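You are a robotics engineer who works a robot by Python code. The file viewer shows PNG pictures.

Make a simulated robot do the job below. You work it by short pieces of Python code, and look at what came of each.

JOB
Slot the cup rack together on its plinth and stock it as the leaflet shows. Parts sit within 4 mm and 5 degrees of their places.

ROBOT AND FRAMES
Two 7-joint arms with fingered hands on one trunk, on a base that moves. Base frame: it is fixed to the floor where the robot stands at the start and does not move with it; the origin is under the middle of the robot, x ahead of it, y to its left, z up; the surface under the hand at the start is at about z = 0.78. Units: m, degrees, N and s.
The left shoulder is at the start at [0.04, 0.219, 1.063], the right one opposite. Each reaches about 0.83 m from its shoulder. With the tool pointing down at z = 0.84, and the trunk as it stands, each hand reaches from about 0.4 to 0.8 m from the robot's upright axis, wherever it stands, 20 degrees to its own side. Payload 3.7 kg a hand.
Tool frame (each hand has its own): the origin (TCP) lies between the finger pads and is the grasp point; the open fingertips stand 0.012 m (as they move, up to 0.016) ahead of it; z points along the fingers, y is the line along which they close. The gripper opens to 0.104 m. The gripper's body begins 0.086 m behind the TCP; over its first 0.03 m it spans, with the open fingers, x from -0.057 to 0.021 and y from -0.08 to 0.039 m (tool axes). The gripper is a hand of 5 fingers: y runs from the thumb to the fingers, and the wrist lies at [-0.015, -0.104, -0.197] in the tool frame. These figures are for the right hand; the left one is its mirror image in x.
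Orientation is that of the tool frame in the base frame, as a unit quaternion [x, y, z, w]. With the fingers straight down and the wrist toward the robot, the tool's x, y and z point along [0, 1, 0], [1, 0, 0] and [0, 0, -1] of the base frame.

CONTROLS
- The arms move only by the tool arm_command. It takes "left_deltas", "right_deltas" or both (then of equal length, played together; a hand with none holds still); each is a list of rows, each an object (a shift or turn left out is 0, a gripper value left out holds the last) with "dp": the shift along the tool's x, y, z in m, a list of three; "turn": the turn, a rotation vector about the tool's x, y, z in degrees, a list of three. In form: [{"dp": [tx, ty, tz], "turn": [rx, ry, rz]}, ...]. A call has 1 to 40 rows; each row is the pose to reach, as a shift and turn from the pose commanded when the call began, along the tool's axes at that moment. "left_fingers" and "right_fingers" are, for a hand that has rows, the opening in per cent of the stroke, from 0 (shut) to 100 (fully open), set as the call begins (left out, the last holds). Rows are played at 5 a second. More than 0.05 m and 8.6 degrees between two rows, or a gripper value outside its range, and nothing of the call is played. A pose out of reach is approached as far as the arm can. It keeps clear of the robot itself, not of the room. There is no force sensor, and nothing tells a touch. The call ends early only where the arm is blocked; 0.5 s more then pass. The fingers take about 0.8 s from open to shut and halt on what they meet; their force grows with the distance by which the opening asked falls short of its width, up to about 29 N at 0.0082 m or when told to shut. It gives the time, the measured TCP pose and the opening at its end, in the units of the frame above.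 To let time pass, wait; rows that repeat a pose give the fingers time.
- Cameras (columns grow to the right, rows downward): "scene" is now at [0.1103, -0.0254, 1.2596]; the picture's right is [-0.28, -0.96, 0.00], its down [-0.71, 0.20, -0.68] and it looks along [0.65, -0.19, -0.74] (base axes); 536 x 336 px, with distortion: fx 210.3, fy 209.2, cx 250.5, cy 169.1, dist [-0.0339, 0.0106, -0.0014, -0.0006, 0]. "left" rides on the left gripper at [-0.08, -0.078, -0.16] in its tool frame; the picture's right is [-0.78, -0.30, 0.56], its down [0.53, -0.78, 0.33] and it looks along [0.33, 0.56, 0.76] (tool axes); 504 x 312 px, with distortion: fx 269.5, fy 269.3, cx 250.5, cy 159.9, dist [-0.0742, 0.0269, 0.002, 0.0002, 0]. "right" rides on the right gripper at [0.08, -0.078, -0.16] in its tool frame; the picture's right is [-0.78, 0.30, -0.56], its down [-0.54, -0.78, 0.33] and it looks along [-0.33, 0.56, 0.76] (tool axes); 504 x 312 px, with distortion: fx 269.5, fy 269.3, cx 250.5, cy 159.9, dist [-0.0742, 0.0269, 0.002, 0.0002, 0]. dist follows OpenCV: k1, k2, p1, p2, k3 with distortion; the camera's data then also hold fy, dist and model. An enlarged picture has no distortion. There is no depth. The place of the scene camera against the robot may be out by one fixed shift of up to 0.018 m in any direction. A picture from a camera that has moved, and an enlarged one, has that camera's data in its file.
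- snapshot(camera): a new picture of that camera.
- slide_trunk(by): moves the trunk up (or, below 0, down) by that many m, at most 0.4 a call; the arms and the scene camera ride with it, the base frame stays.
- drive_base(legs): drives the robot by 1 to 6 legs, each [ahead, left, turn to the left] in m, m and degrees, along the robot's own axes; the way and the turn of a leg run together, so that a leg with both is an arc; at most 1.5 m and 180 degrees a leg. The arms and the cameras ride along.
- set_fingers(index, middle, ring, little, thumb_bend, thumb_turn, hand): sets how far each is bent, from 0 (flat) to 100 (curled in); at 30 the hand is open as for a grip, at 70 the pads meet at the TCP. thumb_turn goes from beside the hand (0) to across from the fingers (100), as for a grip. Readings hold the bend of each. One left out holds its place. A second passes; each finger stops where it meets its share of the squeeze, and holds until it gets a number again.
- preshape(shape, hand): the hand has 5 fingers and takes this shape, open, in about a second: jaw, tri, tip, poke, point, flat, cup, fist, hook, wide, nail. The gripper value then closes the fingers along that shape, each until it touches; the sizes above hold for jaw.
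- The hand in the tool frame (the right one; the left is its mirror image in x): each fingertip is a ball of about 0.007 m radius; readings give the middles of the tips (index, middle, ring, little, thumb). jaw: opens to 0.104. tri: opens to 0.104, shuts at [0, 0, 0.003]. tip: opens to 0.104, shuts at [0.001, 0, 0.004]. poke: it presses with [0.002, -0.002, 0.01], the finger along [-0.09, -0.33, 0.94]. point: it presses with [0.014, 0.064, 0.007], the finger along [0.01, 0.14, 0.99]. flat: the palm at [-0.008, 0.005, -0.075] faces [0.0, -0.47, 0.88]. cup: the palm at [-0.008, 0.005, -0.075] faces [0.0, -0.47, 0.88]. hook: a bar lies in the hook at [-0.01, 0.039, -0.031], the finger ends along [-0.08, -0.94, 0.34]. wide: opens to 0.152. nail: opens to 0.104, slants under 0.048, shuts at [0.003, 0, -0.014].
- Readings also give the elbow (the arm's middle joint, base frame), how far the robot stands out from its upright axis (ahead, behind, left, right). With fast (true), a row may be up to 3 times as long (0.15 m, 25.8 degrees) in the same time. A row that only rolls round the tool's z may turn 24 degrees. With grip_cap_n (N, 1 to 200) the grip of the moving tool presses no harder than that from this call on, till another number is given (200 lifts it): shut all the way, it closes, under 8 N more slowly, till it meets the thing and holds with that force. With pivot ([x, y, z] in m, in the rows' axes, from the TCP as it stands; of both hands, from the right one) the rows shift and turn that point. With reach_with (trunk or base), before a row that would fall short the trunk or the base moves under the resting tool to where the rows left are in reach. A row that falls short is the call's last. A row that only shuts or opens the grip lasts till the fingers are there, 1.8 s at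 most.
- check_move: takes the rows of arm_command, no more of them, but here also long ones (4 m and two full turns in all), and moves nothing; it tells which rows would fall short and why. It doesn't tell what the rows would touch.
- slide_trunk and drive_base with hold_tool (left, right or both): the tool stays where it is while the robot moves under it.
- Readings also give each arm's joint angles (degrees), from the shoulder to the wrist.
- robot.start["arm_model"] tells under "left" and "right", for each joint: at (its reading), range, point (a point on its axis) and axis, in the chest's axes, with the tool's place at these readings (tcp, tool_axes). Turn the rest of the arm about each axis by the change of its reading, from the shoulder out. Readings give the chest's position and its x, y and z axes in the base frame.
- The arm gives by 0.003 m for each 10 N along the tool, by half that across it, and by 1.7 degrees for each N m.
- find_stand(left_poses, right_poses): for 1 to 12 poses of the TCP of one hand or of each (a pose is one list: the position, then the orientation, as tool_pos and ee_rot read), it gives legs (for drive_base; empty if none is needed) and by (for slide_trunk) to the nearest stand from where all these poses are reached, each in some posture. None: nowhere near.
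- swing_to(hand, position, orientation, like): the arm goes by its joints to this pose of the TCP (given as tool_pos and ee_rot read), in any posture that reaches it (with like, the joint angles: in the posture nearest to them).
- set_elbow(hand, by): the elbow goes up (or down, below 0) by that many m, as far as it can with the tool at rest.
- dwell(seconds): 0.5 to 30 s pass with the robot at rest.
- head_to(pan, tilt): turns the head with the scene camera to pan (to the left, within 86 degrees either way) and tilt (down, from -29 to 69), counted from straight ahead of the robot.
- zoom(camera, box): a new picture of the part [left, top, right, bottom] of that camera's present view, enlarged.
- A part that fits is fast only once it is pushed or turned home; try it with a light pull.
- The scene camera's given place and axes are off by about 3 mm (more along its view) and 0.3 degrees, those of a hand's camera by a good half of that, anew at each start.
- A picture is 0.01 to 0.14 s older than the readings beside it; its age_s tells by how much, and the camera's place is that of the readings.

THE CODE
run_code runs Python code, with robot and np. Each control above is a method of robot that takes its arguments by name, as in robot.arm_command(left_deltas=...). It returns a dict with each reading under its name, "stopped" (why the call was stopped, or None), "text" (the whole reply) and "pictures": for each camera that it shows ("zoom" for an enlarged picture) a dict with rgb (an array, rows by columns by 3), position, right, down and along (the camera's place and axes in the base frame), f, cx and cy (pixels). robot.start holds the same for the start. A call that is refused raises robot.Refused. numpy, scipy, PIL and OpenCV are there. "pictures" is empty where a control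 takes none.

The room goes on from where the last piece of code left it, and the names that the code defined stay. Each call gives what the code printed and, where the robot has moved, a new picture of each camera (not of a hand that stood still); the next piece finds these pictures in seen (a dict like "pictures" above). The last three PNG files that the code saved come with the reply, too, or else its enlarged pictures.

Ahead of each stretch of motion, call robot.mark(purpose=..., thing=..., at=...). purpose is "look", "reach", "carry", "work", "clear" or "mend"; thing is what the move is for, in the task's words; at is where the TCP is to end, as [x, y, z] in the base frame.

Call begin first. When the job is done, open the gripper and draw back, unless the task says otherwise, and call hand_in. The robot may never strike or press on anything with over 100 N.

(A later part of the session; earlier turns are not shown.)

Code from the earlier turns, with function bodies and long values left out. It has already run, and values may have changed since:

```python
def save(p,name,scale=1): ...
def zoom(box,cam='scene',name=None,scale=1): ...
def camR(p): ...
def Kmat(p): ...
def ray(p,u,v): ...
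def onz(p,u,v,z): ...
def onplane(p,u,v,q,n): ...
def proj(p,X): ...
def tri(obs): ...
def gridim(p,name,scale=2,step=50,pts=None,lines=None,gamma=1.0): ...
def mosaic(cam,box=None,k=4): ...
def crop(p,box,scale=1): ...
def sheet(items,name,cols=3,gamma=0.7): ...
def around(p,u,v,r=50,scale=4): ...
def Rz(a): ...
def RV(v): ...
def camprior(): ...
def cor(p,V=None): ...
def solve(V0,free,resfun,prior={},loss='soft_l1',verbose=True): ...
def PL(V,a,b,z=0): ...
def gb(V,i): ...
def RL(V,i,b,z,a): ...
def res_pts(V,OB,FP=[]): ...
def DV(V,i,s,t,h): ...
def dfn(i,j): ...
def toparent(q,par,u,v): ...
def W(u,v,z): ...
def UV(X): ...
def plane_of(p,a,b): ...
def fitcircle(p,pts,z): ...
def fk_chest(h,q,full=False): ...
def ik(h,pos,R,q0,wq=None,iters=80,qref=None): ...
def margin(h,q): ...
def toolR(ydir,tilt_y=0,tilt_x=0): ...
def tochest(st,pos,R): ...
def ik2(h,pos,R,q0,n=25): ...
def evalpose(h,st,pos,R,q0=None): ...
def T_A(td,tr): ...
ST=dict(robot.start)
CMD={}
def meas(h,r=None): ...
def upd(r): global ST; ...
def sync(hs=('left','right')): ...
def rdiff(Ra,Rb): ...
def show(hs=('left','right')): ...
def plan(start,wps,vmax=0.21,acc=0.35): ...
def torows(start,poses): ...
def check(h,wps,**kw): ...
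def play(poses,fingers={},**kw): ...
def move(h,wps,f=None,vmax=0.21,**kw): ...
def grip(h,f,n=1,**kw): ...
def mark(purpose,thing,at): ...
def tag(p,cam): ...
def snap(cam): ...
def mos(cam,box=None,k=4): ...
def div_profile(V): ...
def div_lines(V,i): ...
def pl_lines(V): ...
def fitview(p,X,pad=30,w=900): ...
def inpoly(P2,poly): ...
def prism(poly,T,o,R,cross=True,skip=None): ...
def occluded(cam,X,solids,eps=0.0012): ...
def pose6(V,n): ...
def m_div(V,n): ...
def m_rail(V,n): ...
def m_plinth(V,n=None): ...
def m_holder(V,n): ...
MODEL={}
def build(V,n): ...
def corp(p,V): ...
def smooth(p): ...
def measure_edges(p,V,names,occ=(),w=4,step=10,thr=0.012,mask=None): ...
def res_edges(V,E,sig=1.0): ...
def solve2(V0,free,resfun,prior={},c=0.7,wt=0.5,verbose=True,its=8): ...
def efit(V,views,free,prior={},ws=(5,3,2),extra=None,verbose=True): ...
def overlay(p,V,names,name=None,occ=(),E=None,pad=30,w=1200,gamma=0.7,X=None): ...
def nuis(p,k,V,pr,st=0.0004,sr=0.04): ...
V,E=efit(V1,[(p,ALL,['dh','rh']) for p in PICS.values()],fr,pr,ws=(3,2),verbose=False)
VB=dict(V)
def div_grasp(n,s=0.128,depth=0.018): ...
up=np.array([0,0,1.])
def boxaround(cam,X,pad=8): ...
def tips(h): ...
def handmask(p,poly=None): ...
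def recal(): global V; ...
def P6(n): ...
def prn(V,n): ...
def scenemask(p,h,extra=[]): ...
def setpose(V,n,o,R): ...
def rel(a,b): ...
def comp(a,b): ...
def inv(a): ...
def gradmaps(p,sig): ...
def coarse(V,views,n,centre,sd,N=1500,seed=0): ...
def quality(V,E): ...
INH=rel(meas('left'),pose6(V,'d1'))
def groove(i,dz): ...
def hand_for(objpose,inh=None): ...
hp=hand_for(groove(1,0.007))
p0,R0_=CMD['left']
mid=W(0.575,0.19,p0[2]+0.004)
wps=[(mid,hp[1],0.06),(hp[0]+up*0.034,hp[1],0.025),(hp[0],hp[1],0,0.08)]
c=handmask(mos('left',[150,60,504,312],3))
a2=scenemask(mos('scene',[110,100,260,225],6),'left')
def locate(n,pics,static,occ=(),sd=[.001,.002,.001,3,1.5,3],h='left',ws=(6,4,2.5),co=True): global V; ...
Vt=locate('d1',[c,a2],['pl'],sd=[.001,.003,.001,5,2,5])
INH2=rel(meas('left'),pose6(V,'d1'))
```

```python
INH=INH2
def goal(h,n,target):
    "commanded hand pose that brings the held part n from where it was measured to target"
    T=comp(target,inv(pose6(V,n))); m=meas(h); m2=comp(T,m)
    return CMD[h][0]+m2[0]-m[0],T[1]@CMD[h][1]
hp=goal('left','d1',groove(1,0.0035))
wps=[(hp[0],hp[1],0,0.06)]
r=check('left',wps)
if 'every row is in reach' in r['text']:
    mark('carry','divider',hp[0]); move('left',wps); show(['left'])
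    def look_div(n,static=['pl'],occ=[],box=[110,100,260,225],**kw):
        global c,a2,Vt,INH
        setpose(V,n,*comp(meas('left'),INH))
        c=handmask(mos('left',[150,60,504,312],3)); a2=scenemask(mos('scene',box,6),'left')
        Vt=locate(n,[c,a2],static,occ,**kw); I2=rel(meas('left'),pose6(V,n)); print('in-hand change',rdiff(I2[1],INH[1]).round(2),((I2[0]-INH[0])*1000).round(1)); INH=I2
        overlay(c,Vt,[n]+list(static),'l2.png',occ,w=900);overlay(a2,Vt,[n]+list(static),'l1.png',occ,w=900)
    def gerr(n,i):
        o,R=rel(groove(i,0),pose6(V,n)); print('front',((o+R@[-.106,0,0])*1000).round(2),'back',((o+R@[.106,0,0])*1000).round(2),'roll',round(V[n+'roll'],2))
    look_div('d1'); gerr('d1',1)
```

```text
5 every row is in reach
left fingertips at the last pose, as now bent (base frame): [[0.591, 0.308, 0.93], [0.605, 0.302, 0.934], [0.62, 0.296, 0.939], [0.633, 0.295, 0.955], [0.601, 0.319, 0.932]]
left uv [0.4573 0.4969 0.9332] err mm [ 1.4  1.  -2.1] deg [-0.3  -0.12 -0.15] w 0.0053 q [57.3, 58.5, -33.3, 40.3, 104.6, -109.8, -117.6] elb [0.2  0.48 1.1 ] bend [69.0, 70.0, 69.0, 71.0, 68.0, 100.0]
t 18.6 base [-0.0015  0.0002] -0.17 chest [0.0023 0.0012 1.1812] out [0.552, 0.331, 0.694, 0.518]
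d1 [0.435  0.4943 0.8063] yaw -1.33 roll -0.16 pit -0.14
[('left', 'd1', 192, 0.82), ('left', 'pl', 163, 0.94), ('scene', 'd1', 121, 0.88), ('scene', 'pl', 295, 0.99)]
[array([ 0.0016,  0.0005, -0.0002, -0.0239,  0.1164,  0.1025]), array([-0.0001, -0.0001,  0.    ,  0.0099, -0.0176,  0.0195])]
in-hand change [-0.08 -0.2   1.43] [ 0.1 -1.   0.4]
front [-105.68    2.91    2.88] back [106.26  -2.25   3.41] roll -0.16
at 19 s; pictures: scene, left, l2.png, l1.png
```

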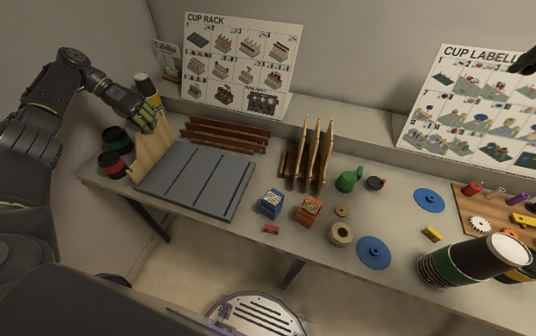

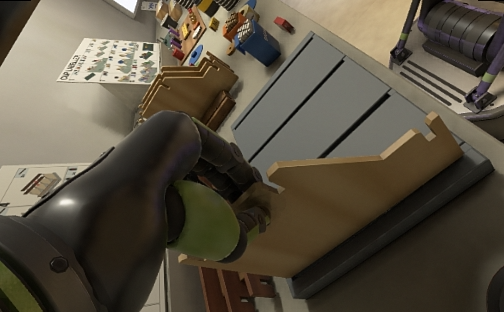

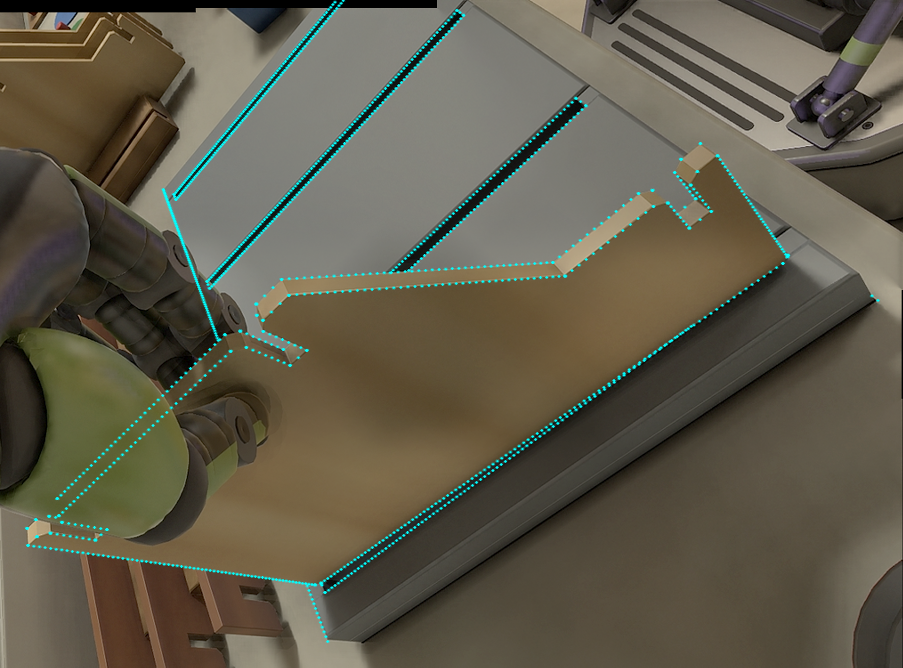

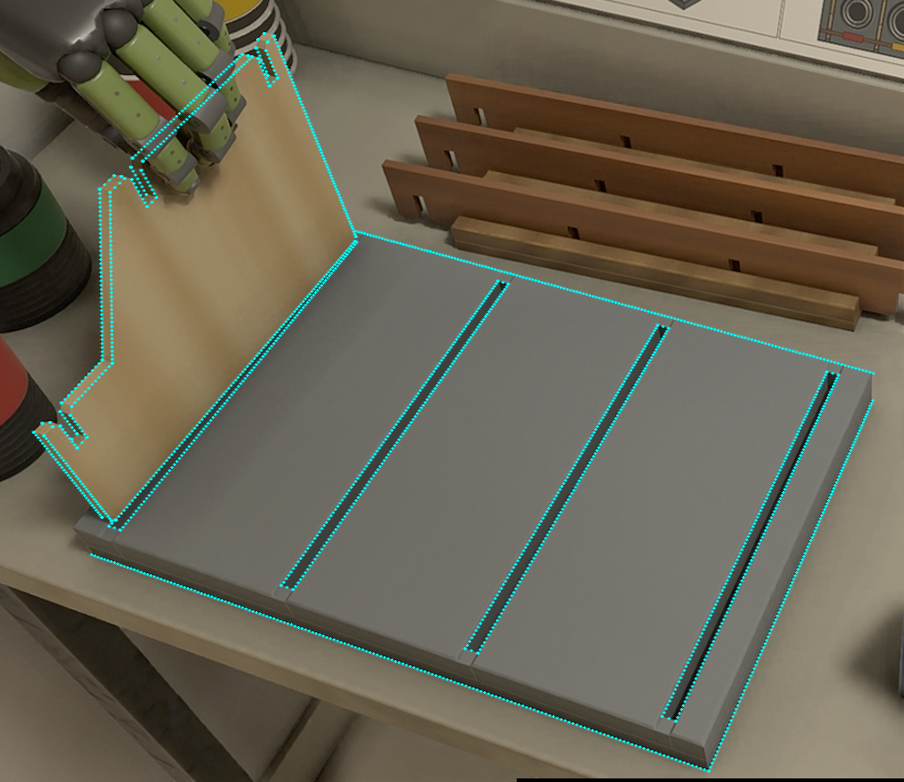

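```python
hp=goal('left','d1',groove(1,0.0015))
move('left',[(hp[0],hp[1],0,0.03)]); show(['left']); print(ST['left_fingertips'])
look_div('d1'); gerr('d1',1)
```

```text
left uv [0.4581 0.4971 0.9324] err mm [ 2.2  1.3 -1.2] deg [-0.23 -0.2   0.01] w 0.0053 q [56.1, 59.0, -32.7, 41.7, 105.2, -108.5, -115.9] elb [0.19 0.49 1.1 ] bend [69.0, 70.0, 69.0, 71.0, 68.0, 100.0]
t 19.4 base [-0.0015  0.0002] -0.17 chest [0.0022 0.0012 1.1812] out [0.552, 0.331, 0.694, 0.518]
[[-0.006, 0.0092, 0.0046], [0.0112, 0.0089, 0.0026], [0.0278, 0.0079, 0.0014], [0.0427, 0.0052, -0.0131], [0.0001, -0.0062, 0.0005]]
d1 [0.435  0.494  0.8049] yaw 0.12 roll -0.03 pit 0.02
[('left', 'd1', 192, 0.85), ('left', 'pl', 170, 0.96), ('scene', 'd1', 120, 0.88), ('scene', 'pl', 293, 1.0)]
[array([ 0.0016,  0.0007, -0.0015, -0.039 ,  0.0723,  0.0636]), array([-0.0001, -0.0001,  0.0001,  0.0102, -0.0169,  0.02  ])]
in-hand change [-0.12 -0.09  0.06] [-0.7  0.3  0.6]
front [-105.66   -0.04    1.77] back [106.34   0.18   1.7 ] roll -0.03
at 19 s; pictures: scene, l2.png, l1.png
```

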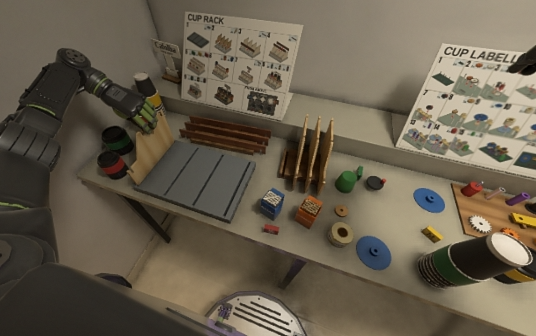

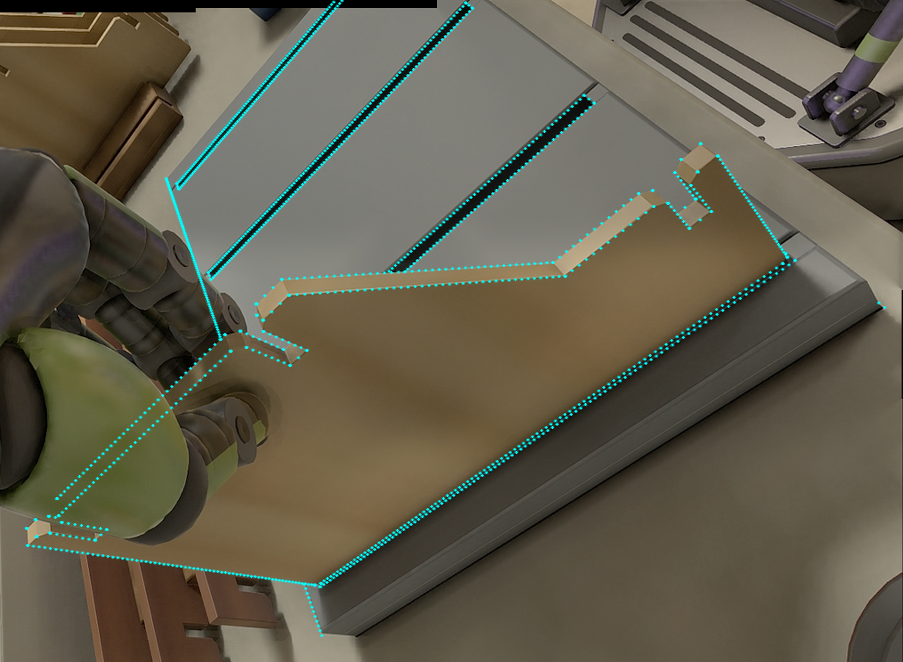

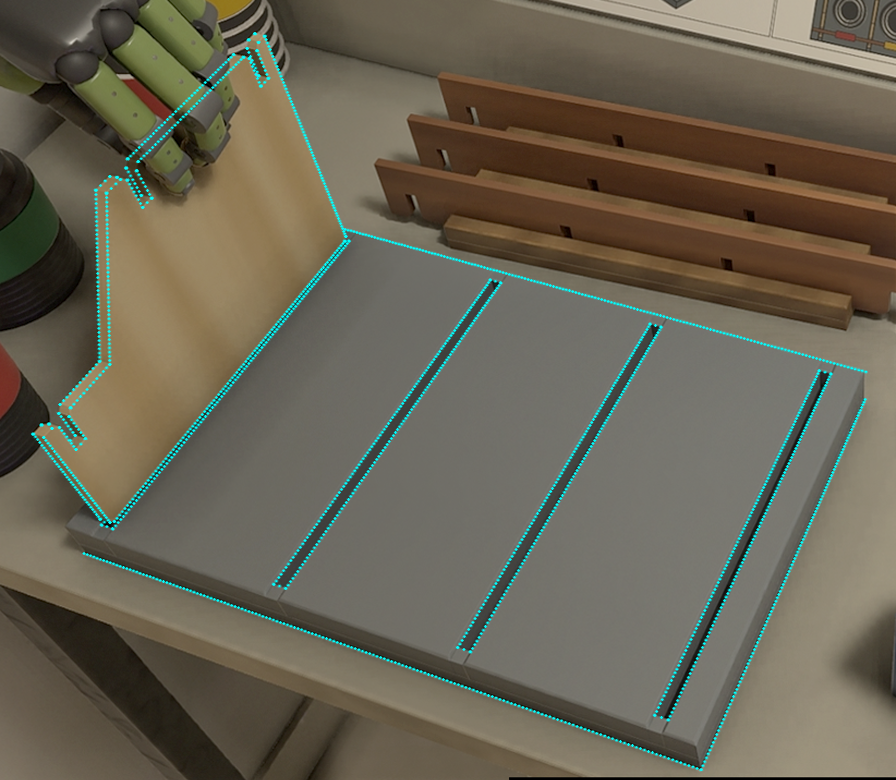

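```python
hp=goal('left','d1',groove(1,-0.007))
move('left',[(hp[0],hp[1],0,0.02)]); show(['left'])
look_div('d1',co=False,ws=(8,4,2.5)); gerr('d1',1)
```

```text
left uv [0.4568 0.4975 0.924 ] err mm [ 1.3  1.8 -0.9] deg [-0.26 -0.18  0.07] w 0.005 q [55.6, 58.5, -32.8, 40.5, 104.8, -108.0, -117.2] elb [0.19 0.48 1.09] bend [70.0, 70.0, 69.0, 71.0, 68.0, 100.0]
t 20.3 base [-0.0015  0.0002] -0.17 chest [0.0025 0.0011 1.1812] out [0.552, 0.331, 0.695, 0.518]
d1 [0.435  0.4939 0.7956] yaw -0.04 roll -0.66 pit -0.06
[('left', 'd1', 162, 0.77), ('left', 'pl', 168, 0.98), ('scene', 'd1', 87, 0.89), ('scene', 'pl', 296, 0.99)]
[array([ 0.0003,  0.0006, -0.0003, -0.0545,  0.0289, -0.0292]), array([-0.0002, -0.0001,  0.0001,  0.0035, -0.0124,  0.0057])]
in-hand change [-0.64  0.12  0.06] [1.1 0.3 1.2]
front [-105.66    0.07   -7.7 ] back [106.34  -0.3   -7.47] roll -0.66
at 20 s; pictures: scene, left, l2.png, l1.png
```

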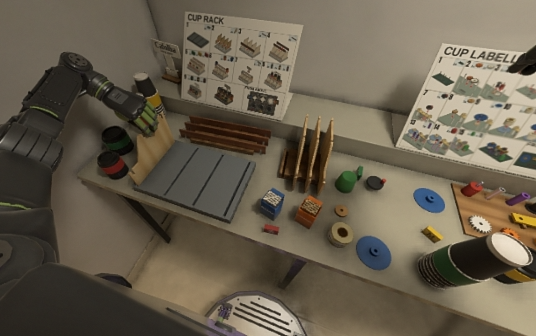

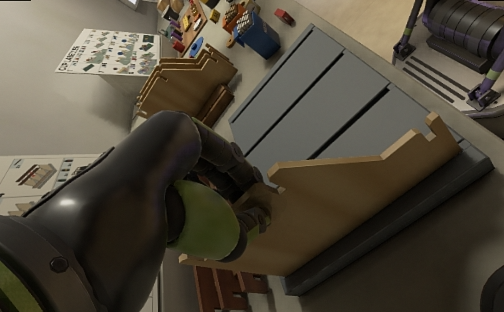

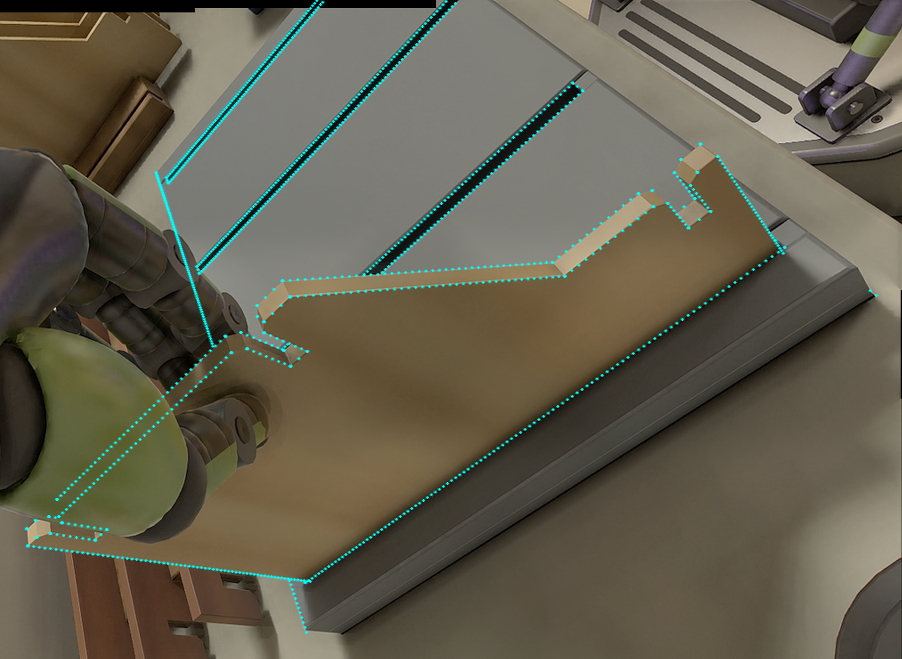

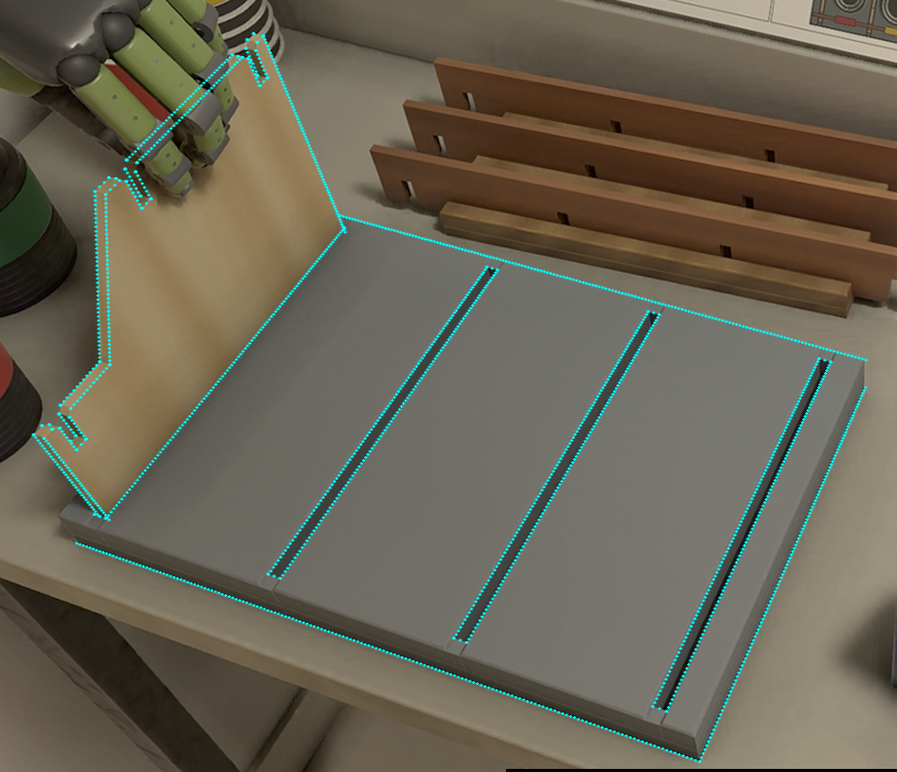

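```python
hp=goal('left','d1',groove(1,-0.0175))
mark('work','divider',hp[0])
move('left',[(hp[0],hp[1],0,0.025)]); show(['left'])
look_div('d1',co=False,ws=(10,5,2.5)); gerr('d1',1)
```

```text
left uv [0.4583 0.4955 0.9159] err mm [2.9 1.1 0.9] deg [-0.1  -0.36  0.07] w 0.0051 q [54.2, 58.5, -32.5, 41.7, 104.6, -106.6, -117.2] elb [0.19 0.48 1.09] bend [70.0, 70.0, 69.0, 71.0, 68.0, 100.0]
t 21.4 base [-0.0015  0.0002] -0.17 chest [ 0.0019 -0.0001  1.1789] out [0.551, 0.331, 0.69, 0.519]
d1 [0.4356 0.494  0.7887] yaw -0.01 roll 0.53 pit -0.19
[('left', 'd1', 158, 0.78), ('left', 'pl', 164, 0.95), ('scene', 'd1', 85, 0.91), ('scene', 'pl', 294, 0.99)]
[array([ 0.0006,  0.0002,  0.0002, -0.021 ,  0.0095,  0.0079]), array([-0.0002, -0.0001,  0.0001,  0.0046, -0.0113,  0.0067])]
in-hand change [ 0.34 -0.03  0.14] [-1.   0.  -1.5]
front [-105.13    0.12  -14.87] back [106.87  -0.16 -14.16] roll 0.53
at 21 s; pictures: scene, left, l2.png, l1.png
```

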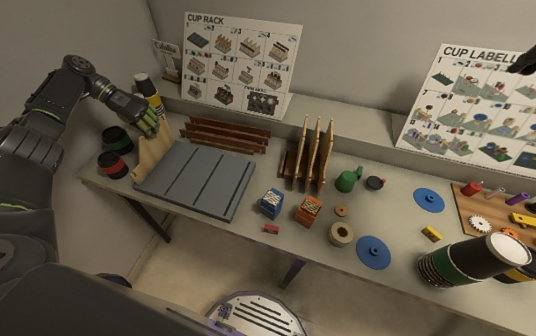

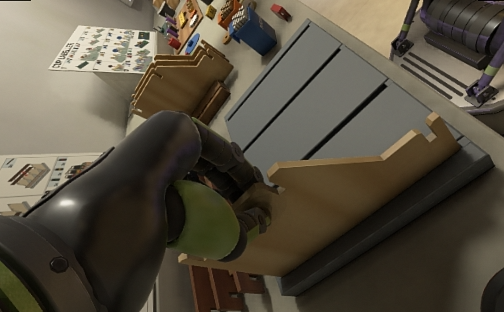

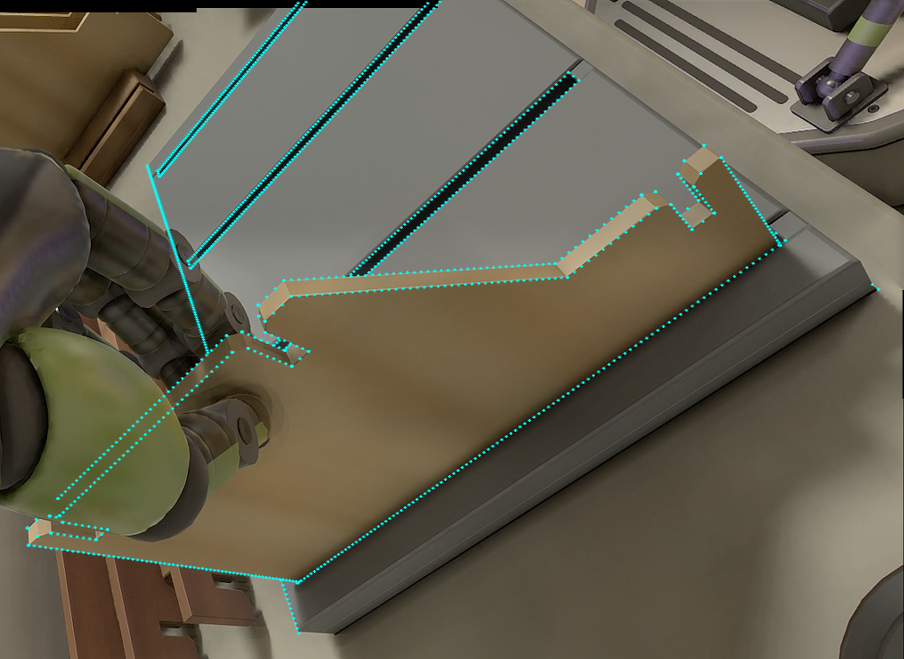

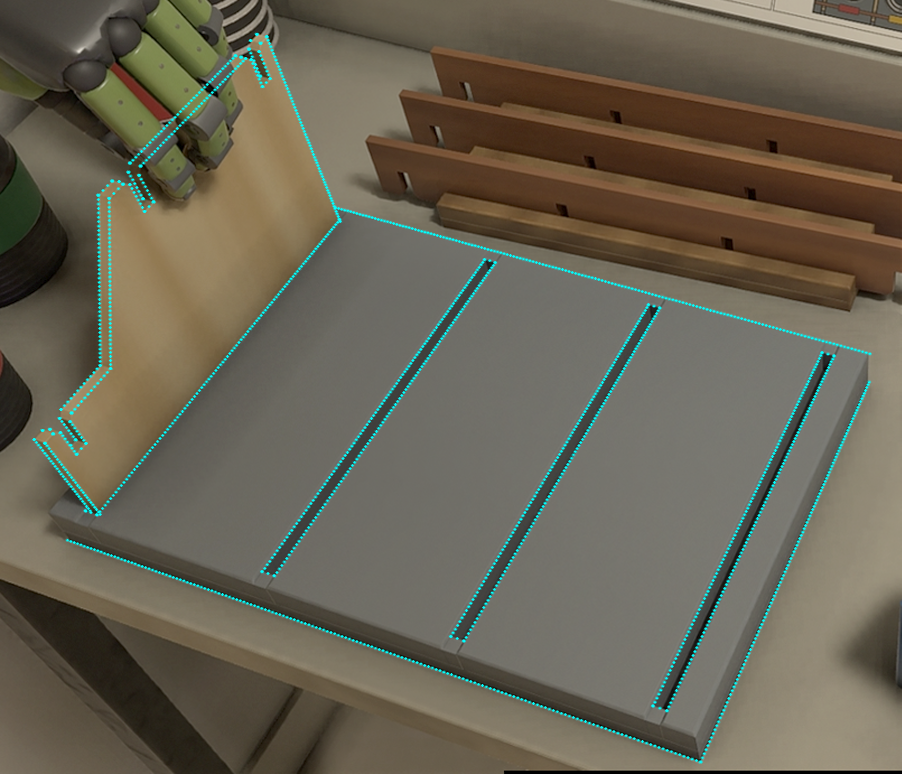

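```python
HI=inv(INH); print('tcp in divider frame',HI[0],'tool axes',HI[1].round(3))
setpose(V,'d2',*pose6(VB,'d2')); V['d2z']=V['d3z']
def div_grasp2(n,lat=0.0015):
    o,R=pose6(V,n); return o+R@np.array([0.022,lat,V['DH']-0.0135]),R@HIR
HIR=HI[1].copy()
gp,gR=div_grasp2('d2')
p0,R0_=CMD['left']
mark('clear','divider',p0+up*0.05)
grip('left',20)
wps=[(p0+up*0.055,None,0.025,0.12),(gp+up*0.065,gR,0.03),(gp+up*0.03,gR,0,0.1)]
r=check('left',wps)
if 'every row is in reach' in r['text']:
    mark('reach','divider',gp+up*0.03); move('left',wps); show(['left'])
    c=handmask(mos('left',[150,60,504,312],3)); a2=scenemask(mos('scene',[110,90,350,225],5),'left')
    Vt=locate('d1',[a2],['pl'],co=False,ws=(5,3,2)); gerr('d1',1)
    Vt=locate('d2',[c,a2],['d3','d4'],['dh'],co=False,ws=(8,4,2))
    overlay(a2,Vt,['d1','d2','d3','d4','pl'],'l1.png',['dh'],w=1300)
```

```text
tcp in divider frame [0.0231 0.0027 0.1271] tool axes [[ 0.98  -0.098  0.171]
 [-0.068 -0.982 -0.177]
 [ 0.185  0.162 -0.969]]
18 every row is in reach
left fingertips at the last pose, as now bent (base frame): [[0.586, -0.181, 0.942], [0.602, -0.186, 0.946], [0.617, -0.191, 0.952], [0.629, -0.194, 0.968], [0.603, -0.149, 0.939]]
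left uv [0.6169 0.0433 0.9453] err mm [ 0.6 -0.2  0.7] deg [-0.02  0.08  0.01] w 0.0227 q [65.3, 16.2, -46.2, 56.8, 86.5, -73.6, -67.6] elb [0.32 0.29 1.07] bend [62.0, 62.0, 62.0, 62.0, 61.0, 100.0]
t 27.2 base [-0.0015  0.0002] -0.17 chest [ 0.0034 -0.0002  1.1836] out [0.668, 0.329, 0.371, 0.522]
d1 [0.4387 0.4989 0.7826] yaw -0.19 roll -0.42 pit 0.83
[('scene', 'd1', 27, 0.52), ('scene', 'pl', 248, 1.0)]
[array([-0.0001, -0.0001, -0.    ,  0.0102, -0.0092,  0.01  ])]
front [-101.95    5.4   -19.02] back [110.02   4.44 -22.09] roll -0.42
d2 [0.5945 0.0394 0.7866] yaw 5.85 roll 0.06 pit 0.01
[('left', 'd2', 189, 0.93), ('left', 'd3', 141, 0.99), ('left', 'd4', 134, 0.97), ('scene', 'd2', 79, 0.87), ('scene', 'd3', 82, 0.94), ('scene', 'd4', 114, 0.95)]
[array([ 0.0008,  0.0004, -0.0007,  0.0003,  0.0525,  0.0639]), array([-0.0001, -0.0001,  0.    ,  0.011 , -0.007 , -0.0026])]
at 27 s; pictures: scene, left, l1.png
```

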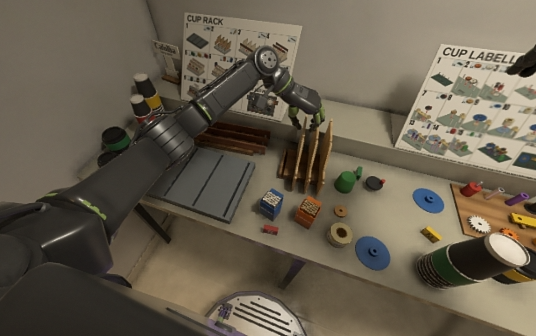

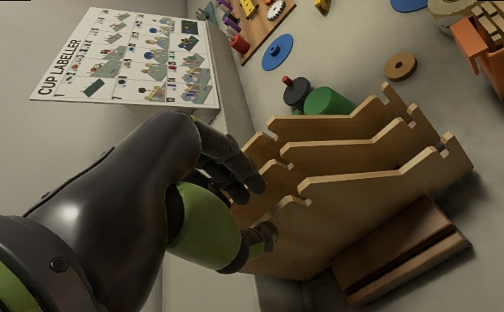

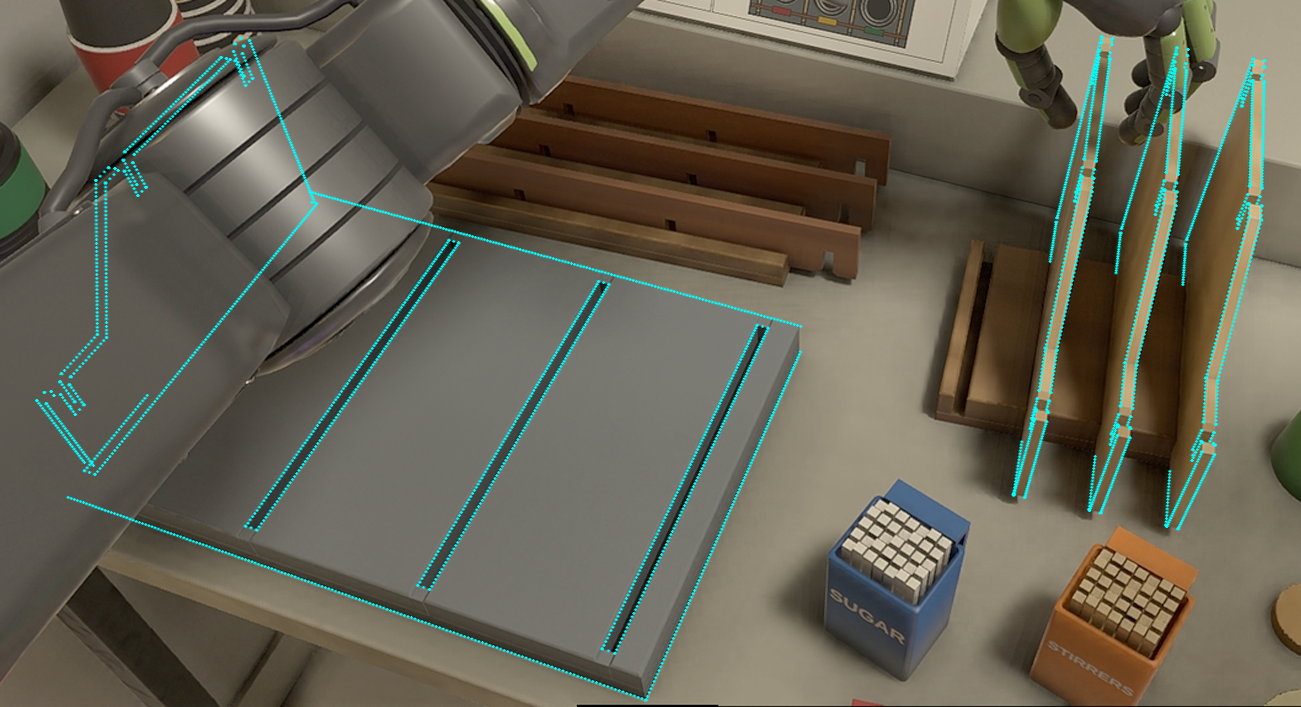

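```python
setpose(V,'d1',*groove(1,-0.0148))
def to_meas(h,target):
    "command that makes the measured pose land on target"
    m=meas(h); return CMD[h][0]+target[0]-m[0],target[1]@m[1].T@CMD[h][1]
gp,gR=div_grasp2('d2',0.002); hp=to_meas('left',(gp,gR))
mark('reach','divider',gp)
move('left',[(hp[0],hp[1],0,0.06)],f=12); show(['left'])
grip('left',0); show(['left']); print(ST['left_fingertips'])
INH=rel(meas('left'),pose6(V,'d2'))
p0=CMD['left'][0]
mark('carry','divider',p0+up*0.058)
move('left',[(p0+up*0.058,None,0,0.08)]); show(['left'])
look_div('d2',['d4'],['d3','dh'],box=[265,80,350,200])
```

```text
left uv [0.6163 0.0441 0.9143] err mm [0.7 0.4 0.4] deg [-0.04  0.13 -0.16] w 0.0121 q [63.4, 16.2, -48.1, 55.0, 87.6, -70.7, -70.6] elb [0.32 0.29 1.06] bend [66.0, 65.0, 65.0, 64.0, 65.0, 100.0]
t 28.4 base [-0.0015  0.0002] -0.17 chest [ 0.0042 -0.0011  1.1825] out [0.667, 0.329, 0.371, 0.521]
left uv [0.6167 0.0444 0.9122] err mm [ 1.1  0.6 -1.7] deg [-0.01  0.01 -0.26] w 0.0004 q [63.4, 16.2, -48.1, 55.0, 87.7, -70.8, -70.8] elb [0.32 0.29 1.06] bend [70.0, 70.0, 71.0, 72.0, 69.0, 100.0]
t 29.7 base [-0.0015  0.0002] -0.17 chest [ 0.0043 -0.001   1.1825] out [0.669, 0.329, 0.371, 0.521]
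[[-0.006, 0.0088, 0.0038], [0.0117, 0.0058, 0.0025], [0.0264, 0.0046, 0.0005], [0.0423, 0.0031, -0.0126], [-0.003, -0.0075, 0.0019]]
left uv [0.6167 0.0445 0.9708] err mm [ 1.1  0.7 -1.1] deg [-0.05  0.14 -0.04] w 0.0004 q [68.0, 17.0, -46.8, 58.0, 87.8, -75.2, -65.2] elb [0.33 0.3  1.08] bend [69.0, 70.0, 71.0, 72.0, 69.0, 100.0]
t 31.1 base [-0.0015  0.0002] -0.17 chest [ 0.0043 -0.001   1.1825] out [0.669, 0.329, 0.376, 0.521]
d2 [0.5922 0.0343 0.844 ] yaw 11.09 roll -1.86 pit 0.35
[('left', 'd2', 197, 0.87), ('left', 'd4', 54, 0.33), ('scene', 'd2', 99, 0.85), ('scene', 'd4', 35, 0.26)]
[array([ 0.0006,  0.0005,  0.0008, -0.0718,  0.0196, -0.008 ]), array([-0.0002, -0.    ,  0.    ,  0.0061, -0.0142,  0.0072])]
in-hand change [-0.95  0.89 -5.22] [-2.3  4.8  1.7]
at 31 s; pictures: scene, left, l2.png, l1.png
```

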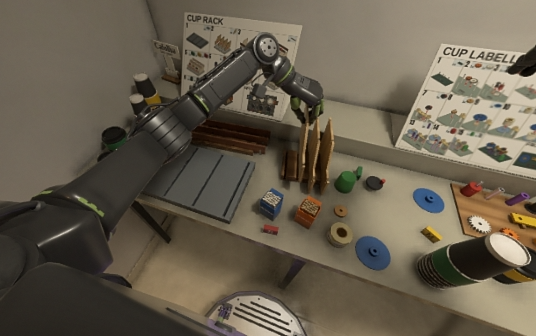

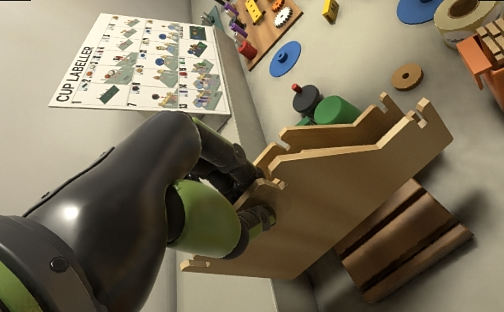

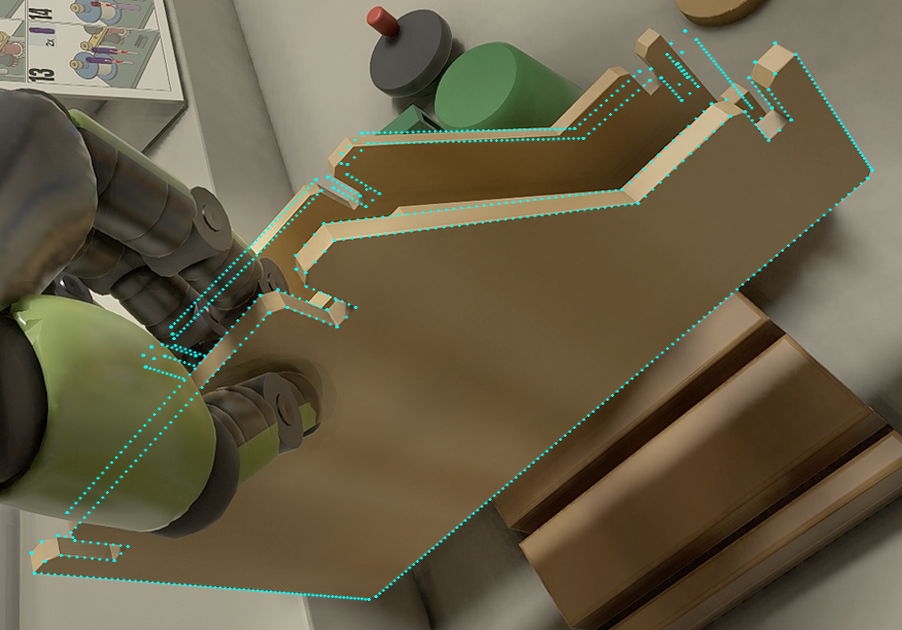

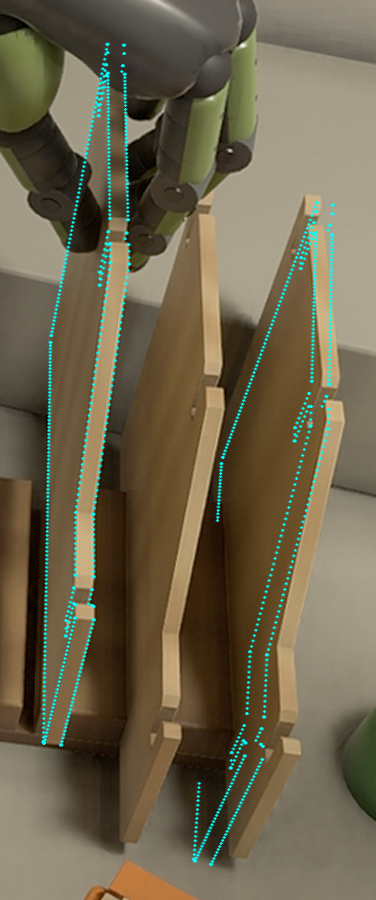

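```python
def refit_group(names,pics,sd,centre,occ=[]):
    global V
    for n in names:
        V=coarse(V,[(p,[n],[k for k in names if k!=n]+occ) for p in pics],n,centre,sd)
        if n==names[0]:
            T=comp(pose6(V,n),inv(old[n]))
            for k in names[1:]: setpose(V,k,*comp(T,old[k]))
            sd=[.001,.001,.0005,.5,.3,.5]
    Vt=dict(V);pr2={};f2=[]
    for i,p in enumerate(pics): f2+=nuis(p,'t%d'%i,Vt,pr2,0.0005,0.05)
    for n in names: f2+=P6(n); pr2[n+'z']=(old[n][0][2],0.0003); pr2[n+'pit']=(0,0.1)
    Vt,E=efit(Vt,[(p,names,occ) for p in pics],f2,pr2,ws=(6,4,2),verbose=False); print(quality(Vt,E))
    for n in names: setpose(V,n,*pose6(Vt,n)); prn(V,n)
    return Vt
old={n:pose6(V,n) for n in ['d3','d4']}
cen=pose6(VB,'d2')[0]+W(0.02,0,0)
for n in ['d3','d4']: o,R=old[n]; setpose(V,n,cen+Rz(7)@(o-cen),Rz(7)@R)
old={n:pose6(V,n) for n in ['d3','d4']}
Vt=refit_group(['d4','d3'],[c,a2],[.004,.004,.0003,.3,.2,3],old['d4'][0],['d2'])
overlay(a2,Vt,['d2','d3','d4'],'l1.png',w=900);
```

```text
[('left', 'd4', 118, 0.99), ('left', 'd3', 39, 0.97), ('scene', 'd4', 138, 0.95), ('scene', 'd3', 128, 0.84)]
d4 [ 0.6079 -0.0441  0.7867] yaw 10.47 roll 0.05 pit -0.0
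d3 [ 0.6006 -0.0048  0.7866] yaw 10.48 roll 0.02 pit -0.01
at 31 s; pictures: l1.png
```

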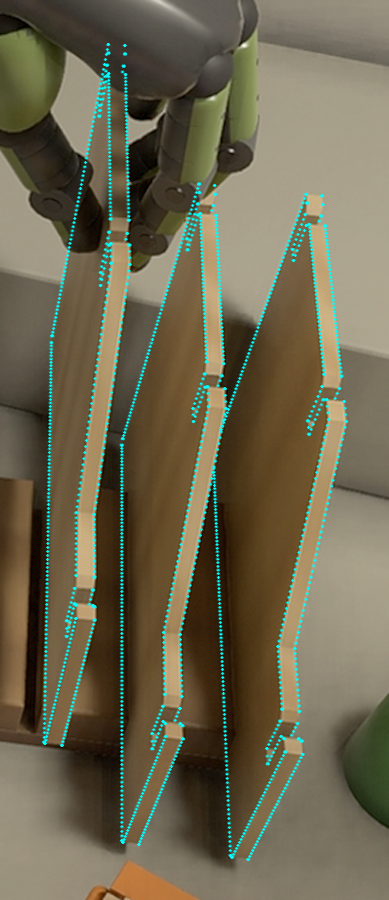

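```python
def carry_div(n,i,dz=0.006):
    sync(['left'])
    hp=hand_for(groove(i,dz)); p0,R0_=CMD['left']; a=UV(p0); b=UV(hp[0])
    if i<=2: wps=[(W(a[0]-0.03,0.18,p0[2]+0.004),hp[1],0.06),(hp[0]+up*0.034,hp[1],0.025),(hp[0],hp[1],0,0.08)]
    else: wps=[(W(a[0]-0.035,0.15 if i==4 else 0.17,p0[2]+0.004),hp[1],0.05),(hp[0]+up*0.034,hp[1],0.025),(hp[0],hp[1],0,0.08)]
    r=robot.check_move(left_deltas=torows(CMD['left'],plan(CMD['left'],wps)))
    assert 'every row is in reach' in r['text'],r['text']
    mark('carry','divider',hp[0]); move('left',wps); show(['left'])
carry_div('d2',2)
look_div('d2',['pl'],['d1']); gerr('d2',2)
Vt=locate('d1',[a2],['pl'],['d2'],co=False,ws=(5,3,2)); gerr('d1',1)
```

```text
left uv [0.4603 0.399  0.9345] err mm [ 0.3  4.1 -1.8] deg [-0.2  -0.03  0.01] w 0.0 q [45.6, 60.4, -31.0, 68.9, 110.3, -98.4, -100.9] elb [0.17 0.49 1.08] bend [69.0, 70.0, 71.0, 72.0, 69.0, 100.0]
t 34.3 base [-0.0015  0.0002] -0.17 chest [0.0032 0.0011 1.1829] out [0.552, 0.329, 0.583, 0.52]
d2 [0.4369 0.3914 0.8102] yaw 1.29 roll -1.8 pit -1.52
[('left', 'd2', 191, 0.79), ('left', 'pl', 61, 0.62), ('scene', 'd2', 120, 0.87), ('scene', 'pl', 249, 0.98)]
[array([ 0.001 , -0.0015, -0.002 ,  0.0807, -0.0052, -0.1202]), array([-0.0002, -0.0001,  0.0001,  0.0074, -0.013 ,  0.009 ])]
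in-hand change [-1.07  1.92 -1.19] [ 3.2  5.8 -1.5]
front [-103.86   -4.6     4.23] back [108.01   0.01   9.85] roll -1.8
d1 [0.435  0.4931 0.7882] yaw 0.0 roll -0.55 pit 0.26
[('scene', 'd1', 95, 0.8), ('scene', 'pl', 249, 0.98)]
[array([-0.0002, -0.0001,  0.0001,  0.008 , -0.0157,  0.0025])]
front [-105.73   -0.78  -14.52] back [106.27  -1.01 -15.5 ] roll -0.55
at 34 s; pictures: scene, left, l2.png, l1.png
```

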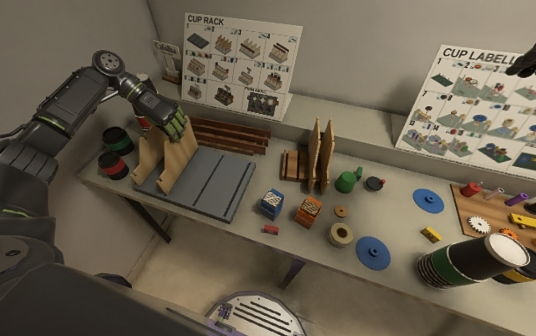

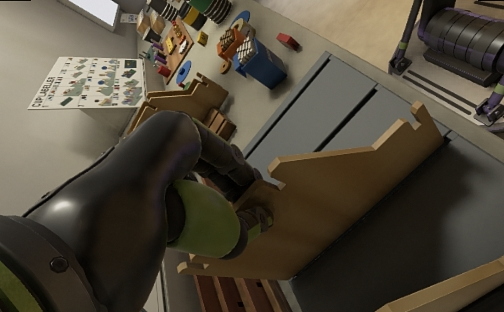

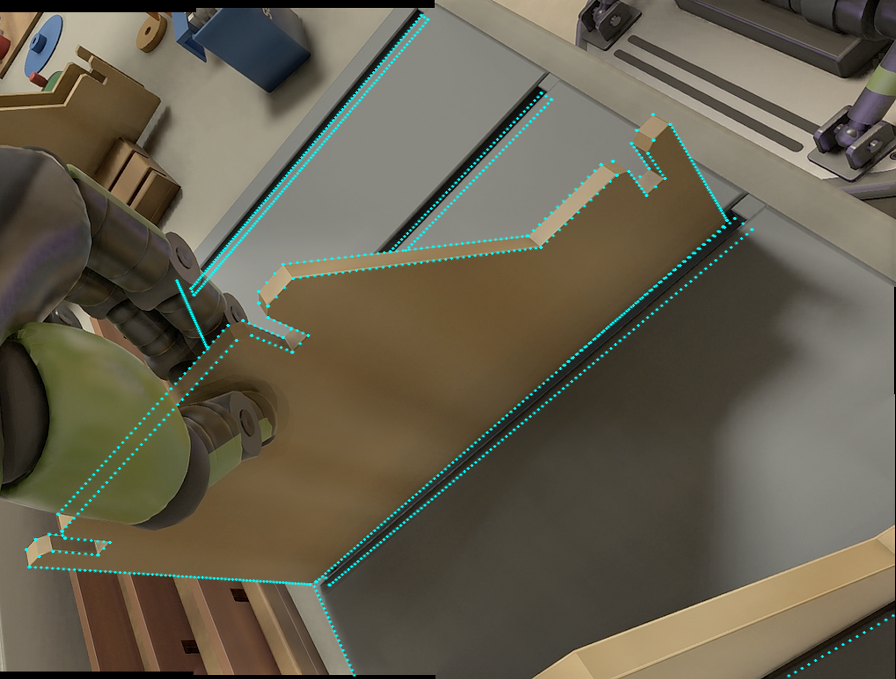

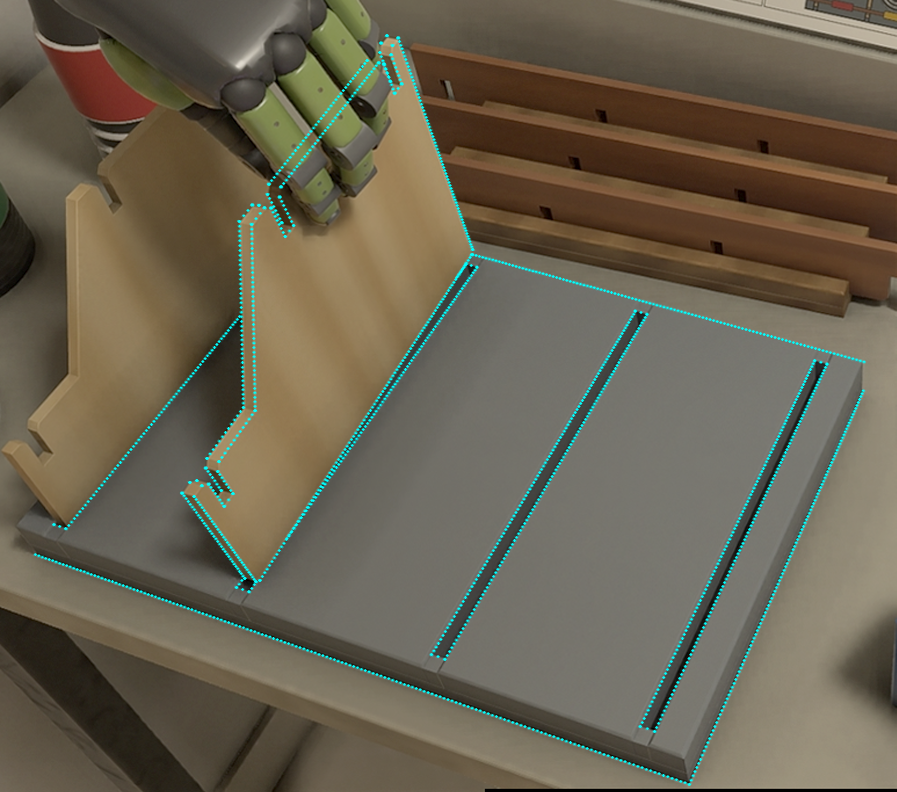

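```python
def m_group(V,n):
    ms=[build(V,k) for k in GROUP]; o,R=pose6(V,n)
    return dict(A=np.concatenate([m['A'] for m in ms]),B=np.concatenate([m['B'] for m in ms]),solid=sum([m['solid'] for m in ms],[]))
MODEL['grp']=m_group
def align_cam(p,static,occ,sd=[.003,.003,.003,.25,.25,.25]):
    "returns a copy of picture p whose pose is shifted so that the static parts match"
    global GROUP
    GROUP=list(static); q=cor(p); Vg=dict(V); cen=np.array(q['position']); setpose(Vg,'grp',cen,np.eye(3))
    Vg=coarse(Vg,[(p,['grp'],list(occ))],'grp',cen,sd,N=1200); o,R=pose6(Vg,'grp')
    Rc=R.T@camR(q); q=dict(q); q['position']=R.T@(cen-o)+cen; q.update(right=Rc[:,0],down=Rc[:,1],along=Rc[:,2]); q.pop('id',None)
    print('cam shift',UV(q['position']-cen).round(4),UV(rdiff(Rc,camR(cor(p)))).round(2)); return q
setpose(V,'d1',*groove(1,-0.0148))
def locate2(n,static,occ=[],**kw):
    global Vt,INH,c2
    c2=align_cam(c,static,list(occ)+[n])
    Vt=locate(n,[c2,a2],static,occ,**kw)
    I2=rel(meas(HAND),pose6(V,n)); print('in-hand change',rdiff(I2[1],INH[1]).round(2),((I2[0]-INH[0])*1000).round(1)); INH=I2
    overlay(c2,Vt,[n]+list(static),'l2.png',occ,w=900);overlay(a2,Vt,[n]+list(static),'l1.png',occ,w=900)
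HAND='left'
locate2('d2',['pl','d1']); gerr('d2',2)
print(c['position'],comp(meas('left'),(np.array([-.08,-.078,-.16]),np.eye(3)))[0])
```

```text
cam shift [-0.002   0.0024 -0.0014] [0.06 0.01 0.11]
d2 [0.4379 0.3936 0.8073] yaw 1.29 roll -1.68 pit -1.6
[('left', 'd2', 191, 0.79), ('left', 'pl', 121, 0.79), ('left', 'd1', 64, 0.88), ('scene', 'd2', 116, 0.91), ('scene', 'pl', 250, 0.94), ('scene', 'd1', 95, 0.84)]
[array([ 0.0002,  0.0002,  0.0001,  0.0464, -0.0259,  0.031 ]), array([-0.0001,  0.    , -0.0001,  0.0074, -0.0307, -0.0343])]
in-hand change [0.13 0.06 0.03] [ 0.1 -2.7  2.7]
front [-102.87   -2.45    1.13] back [108.99   2.18   7.06] roll -1.68
[0.5221 0.3563 1.0664] [0.5231 0.3591 1.0652]
at 34 s; pictures: l2.png, l1.png
```

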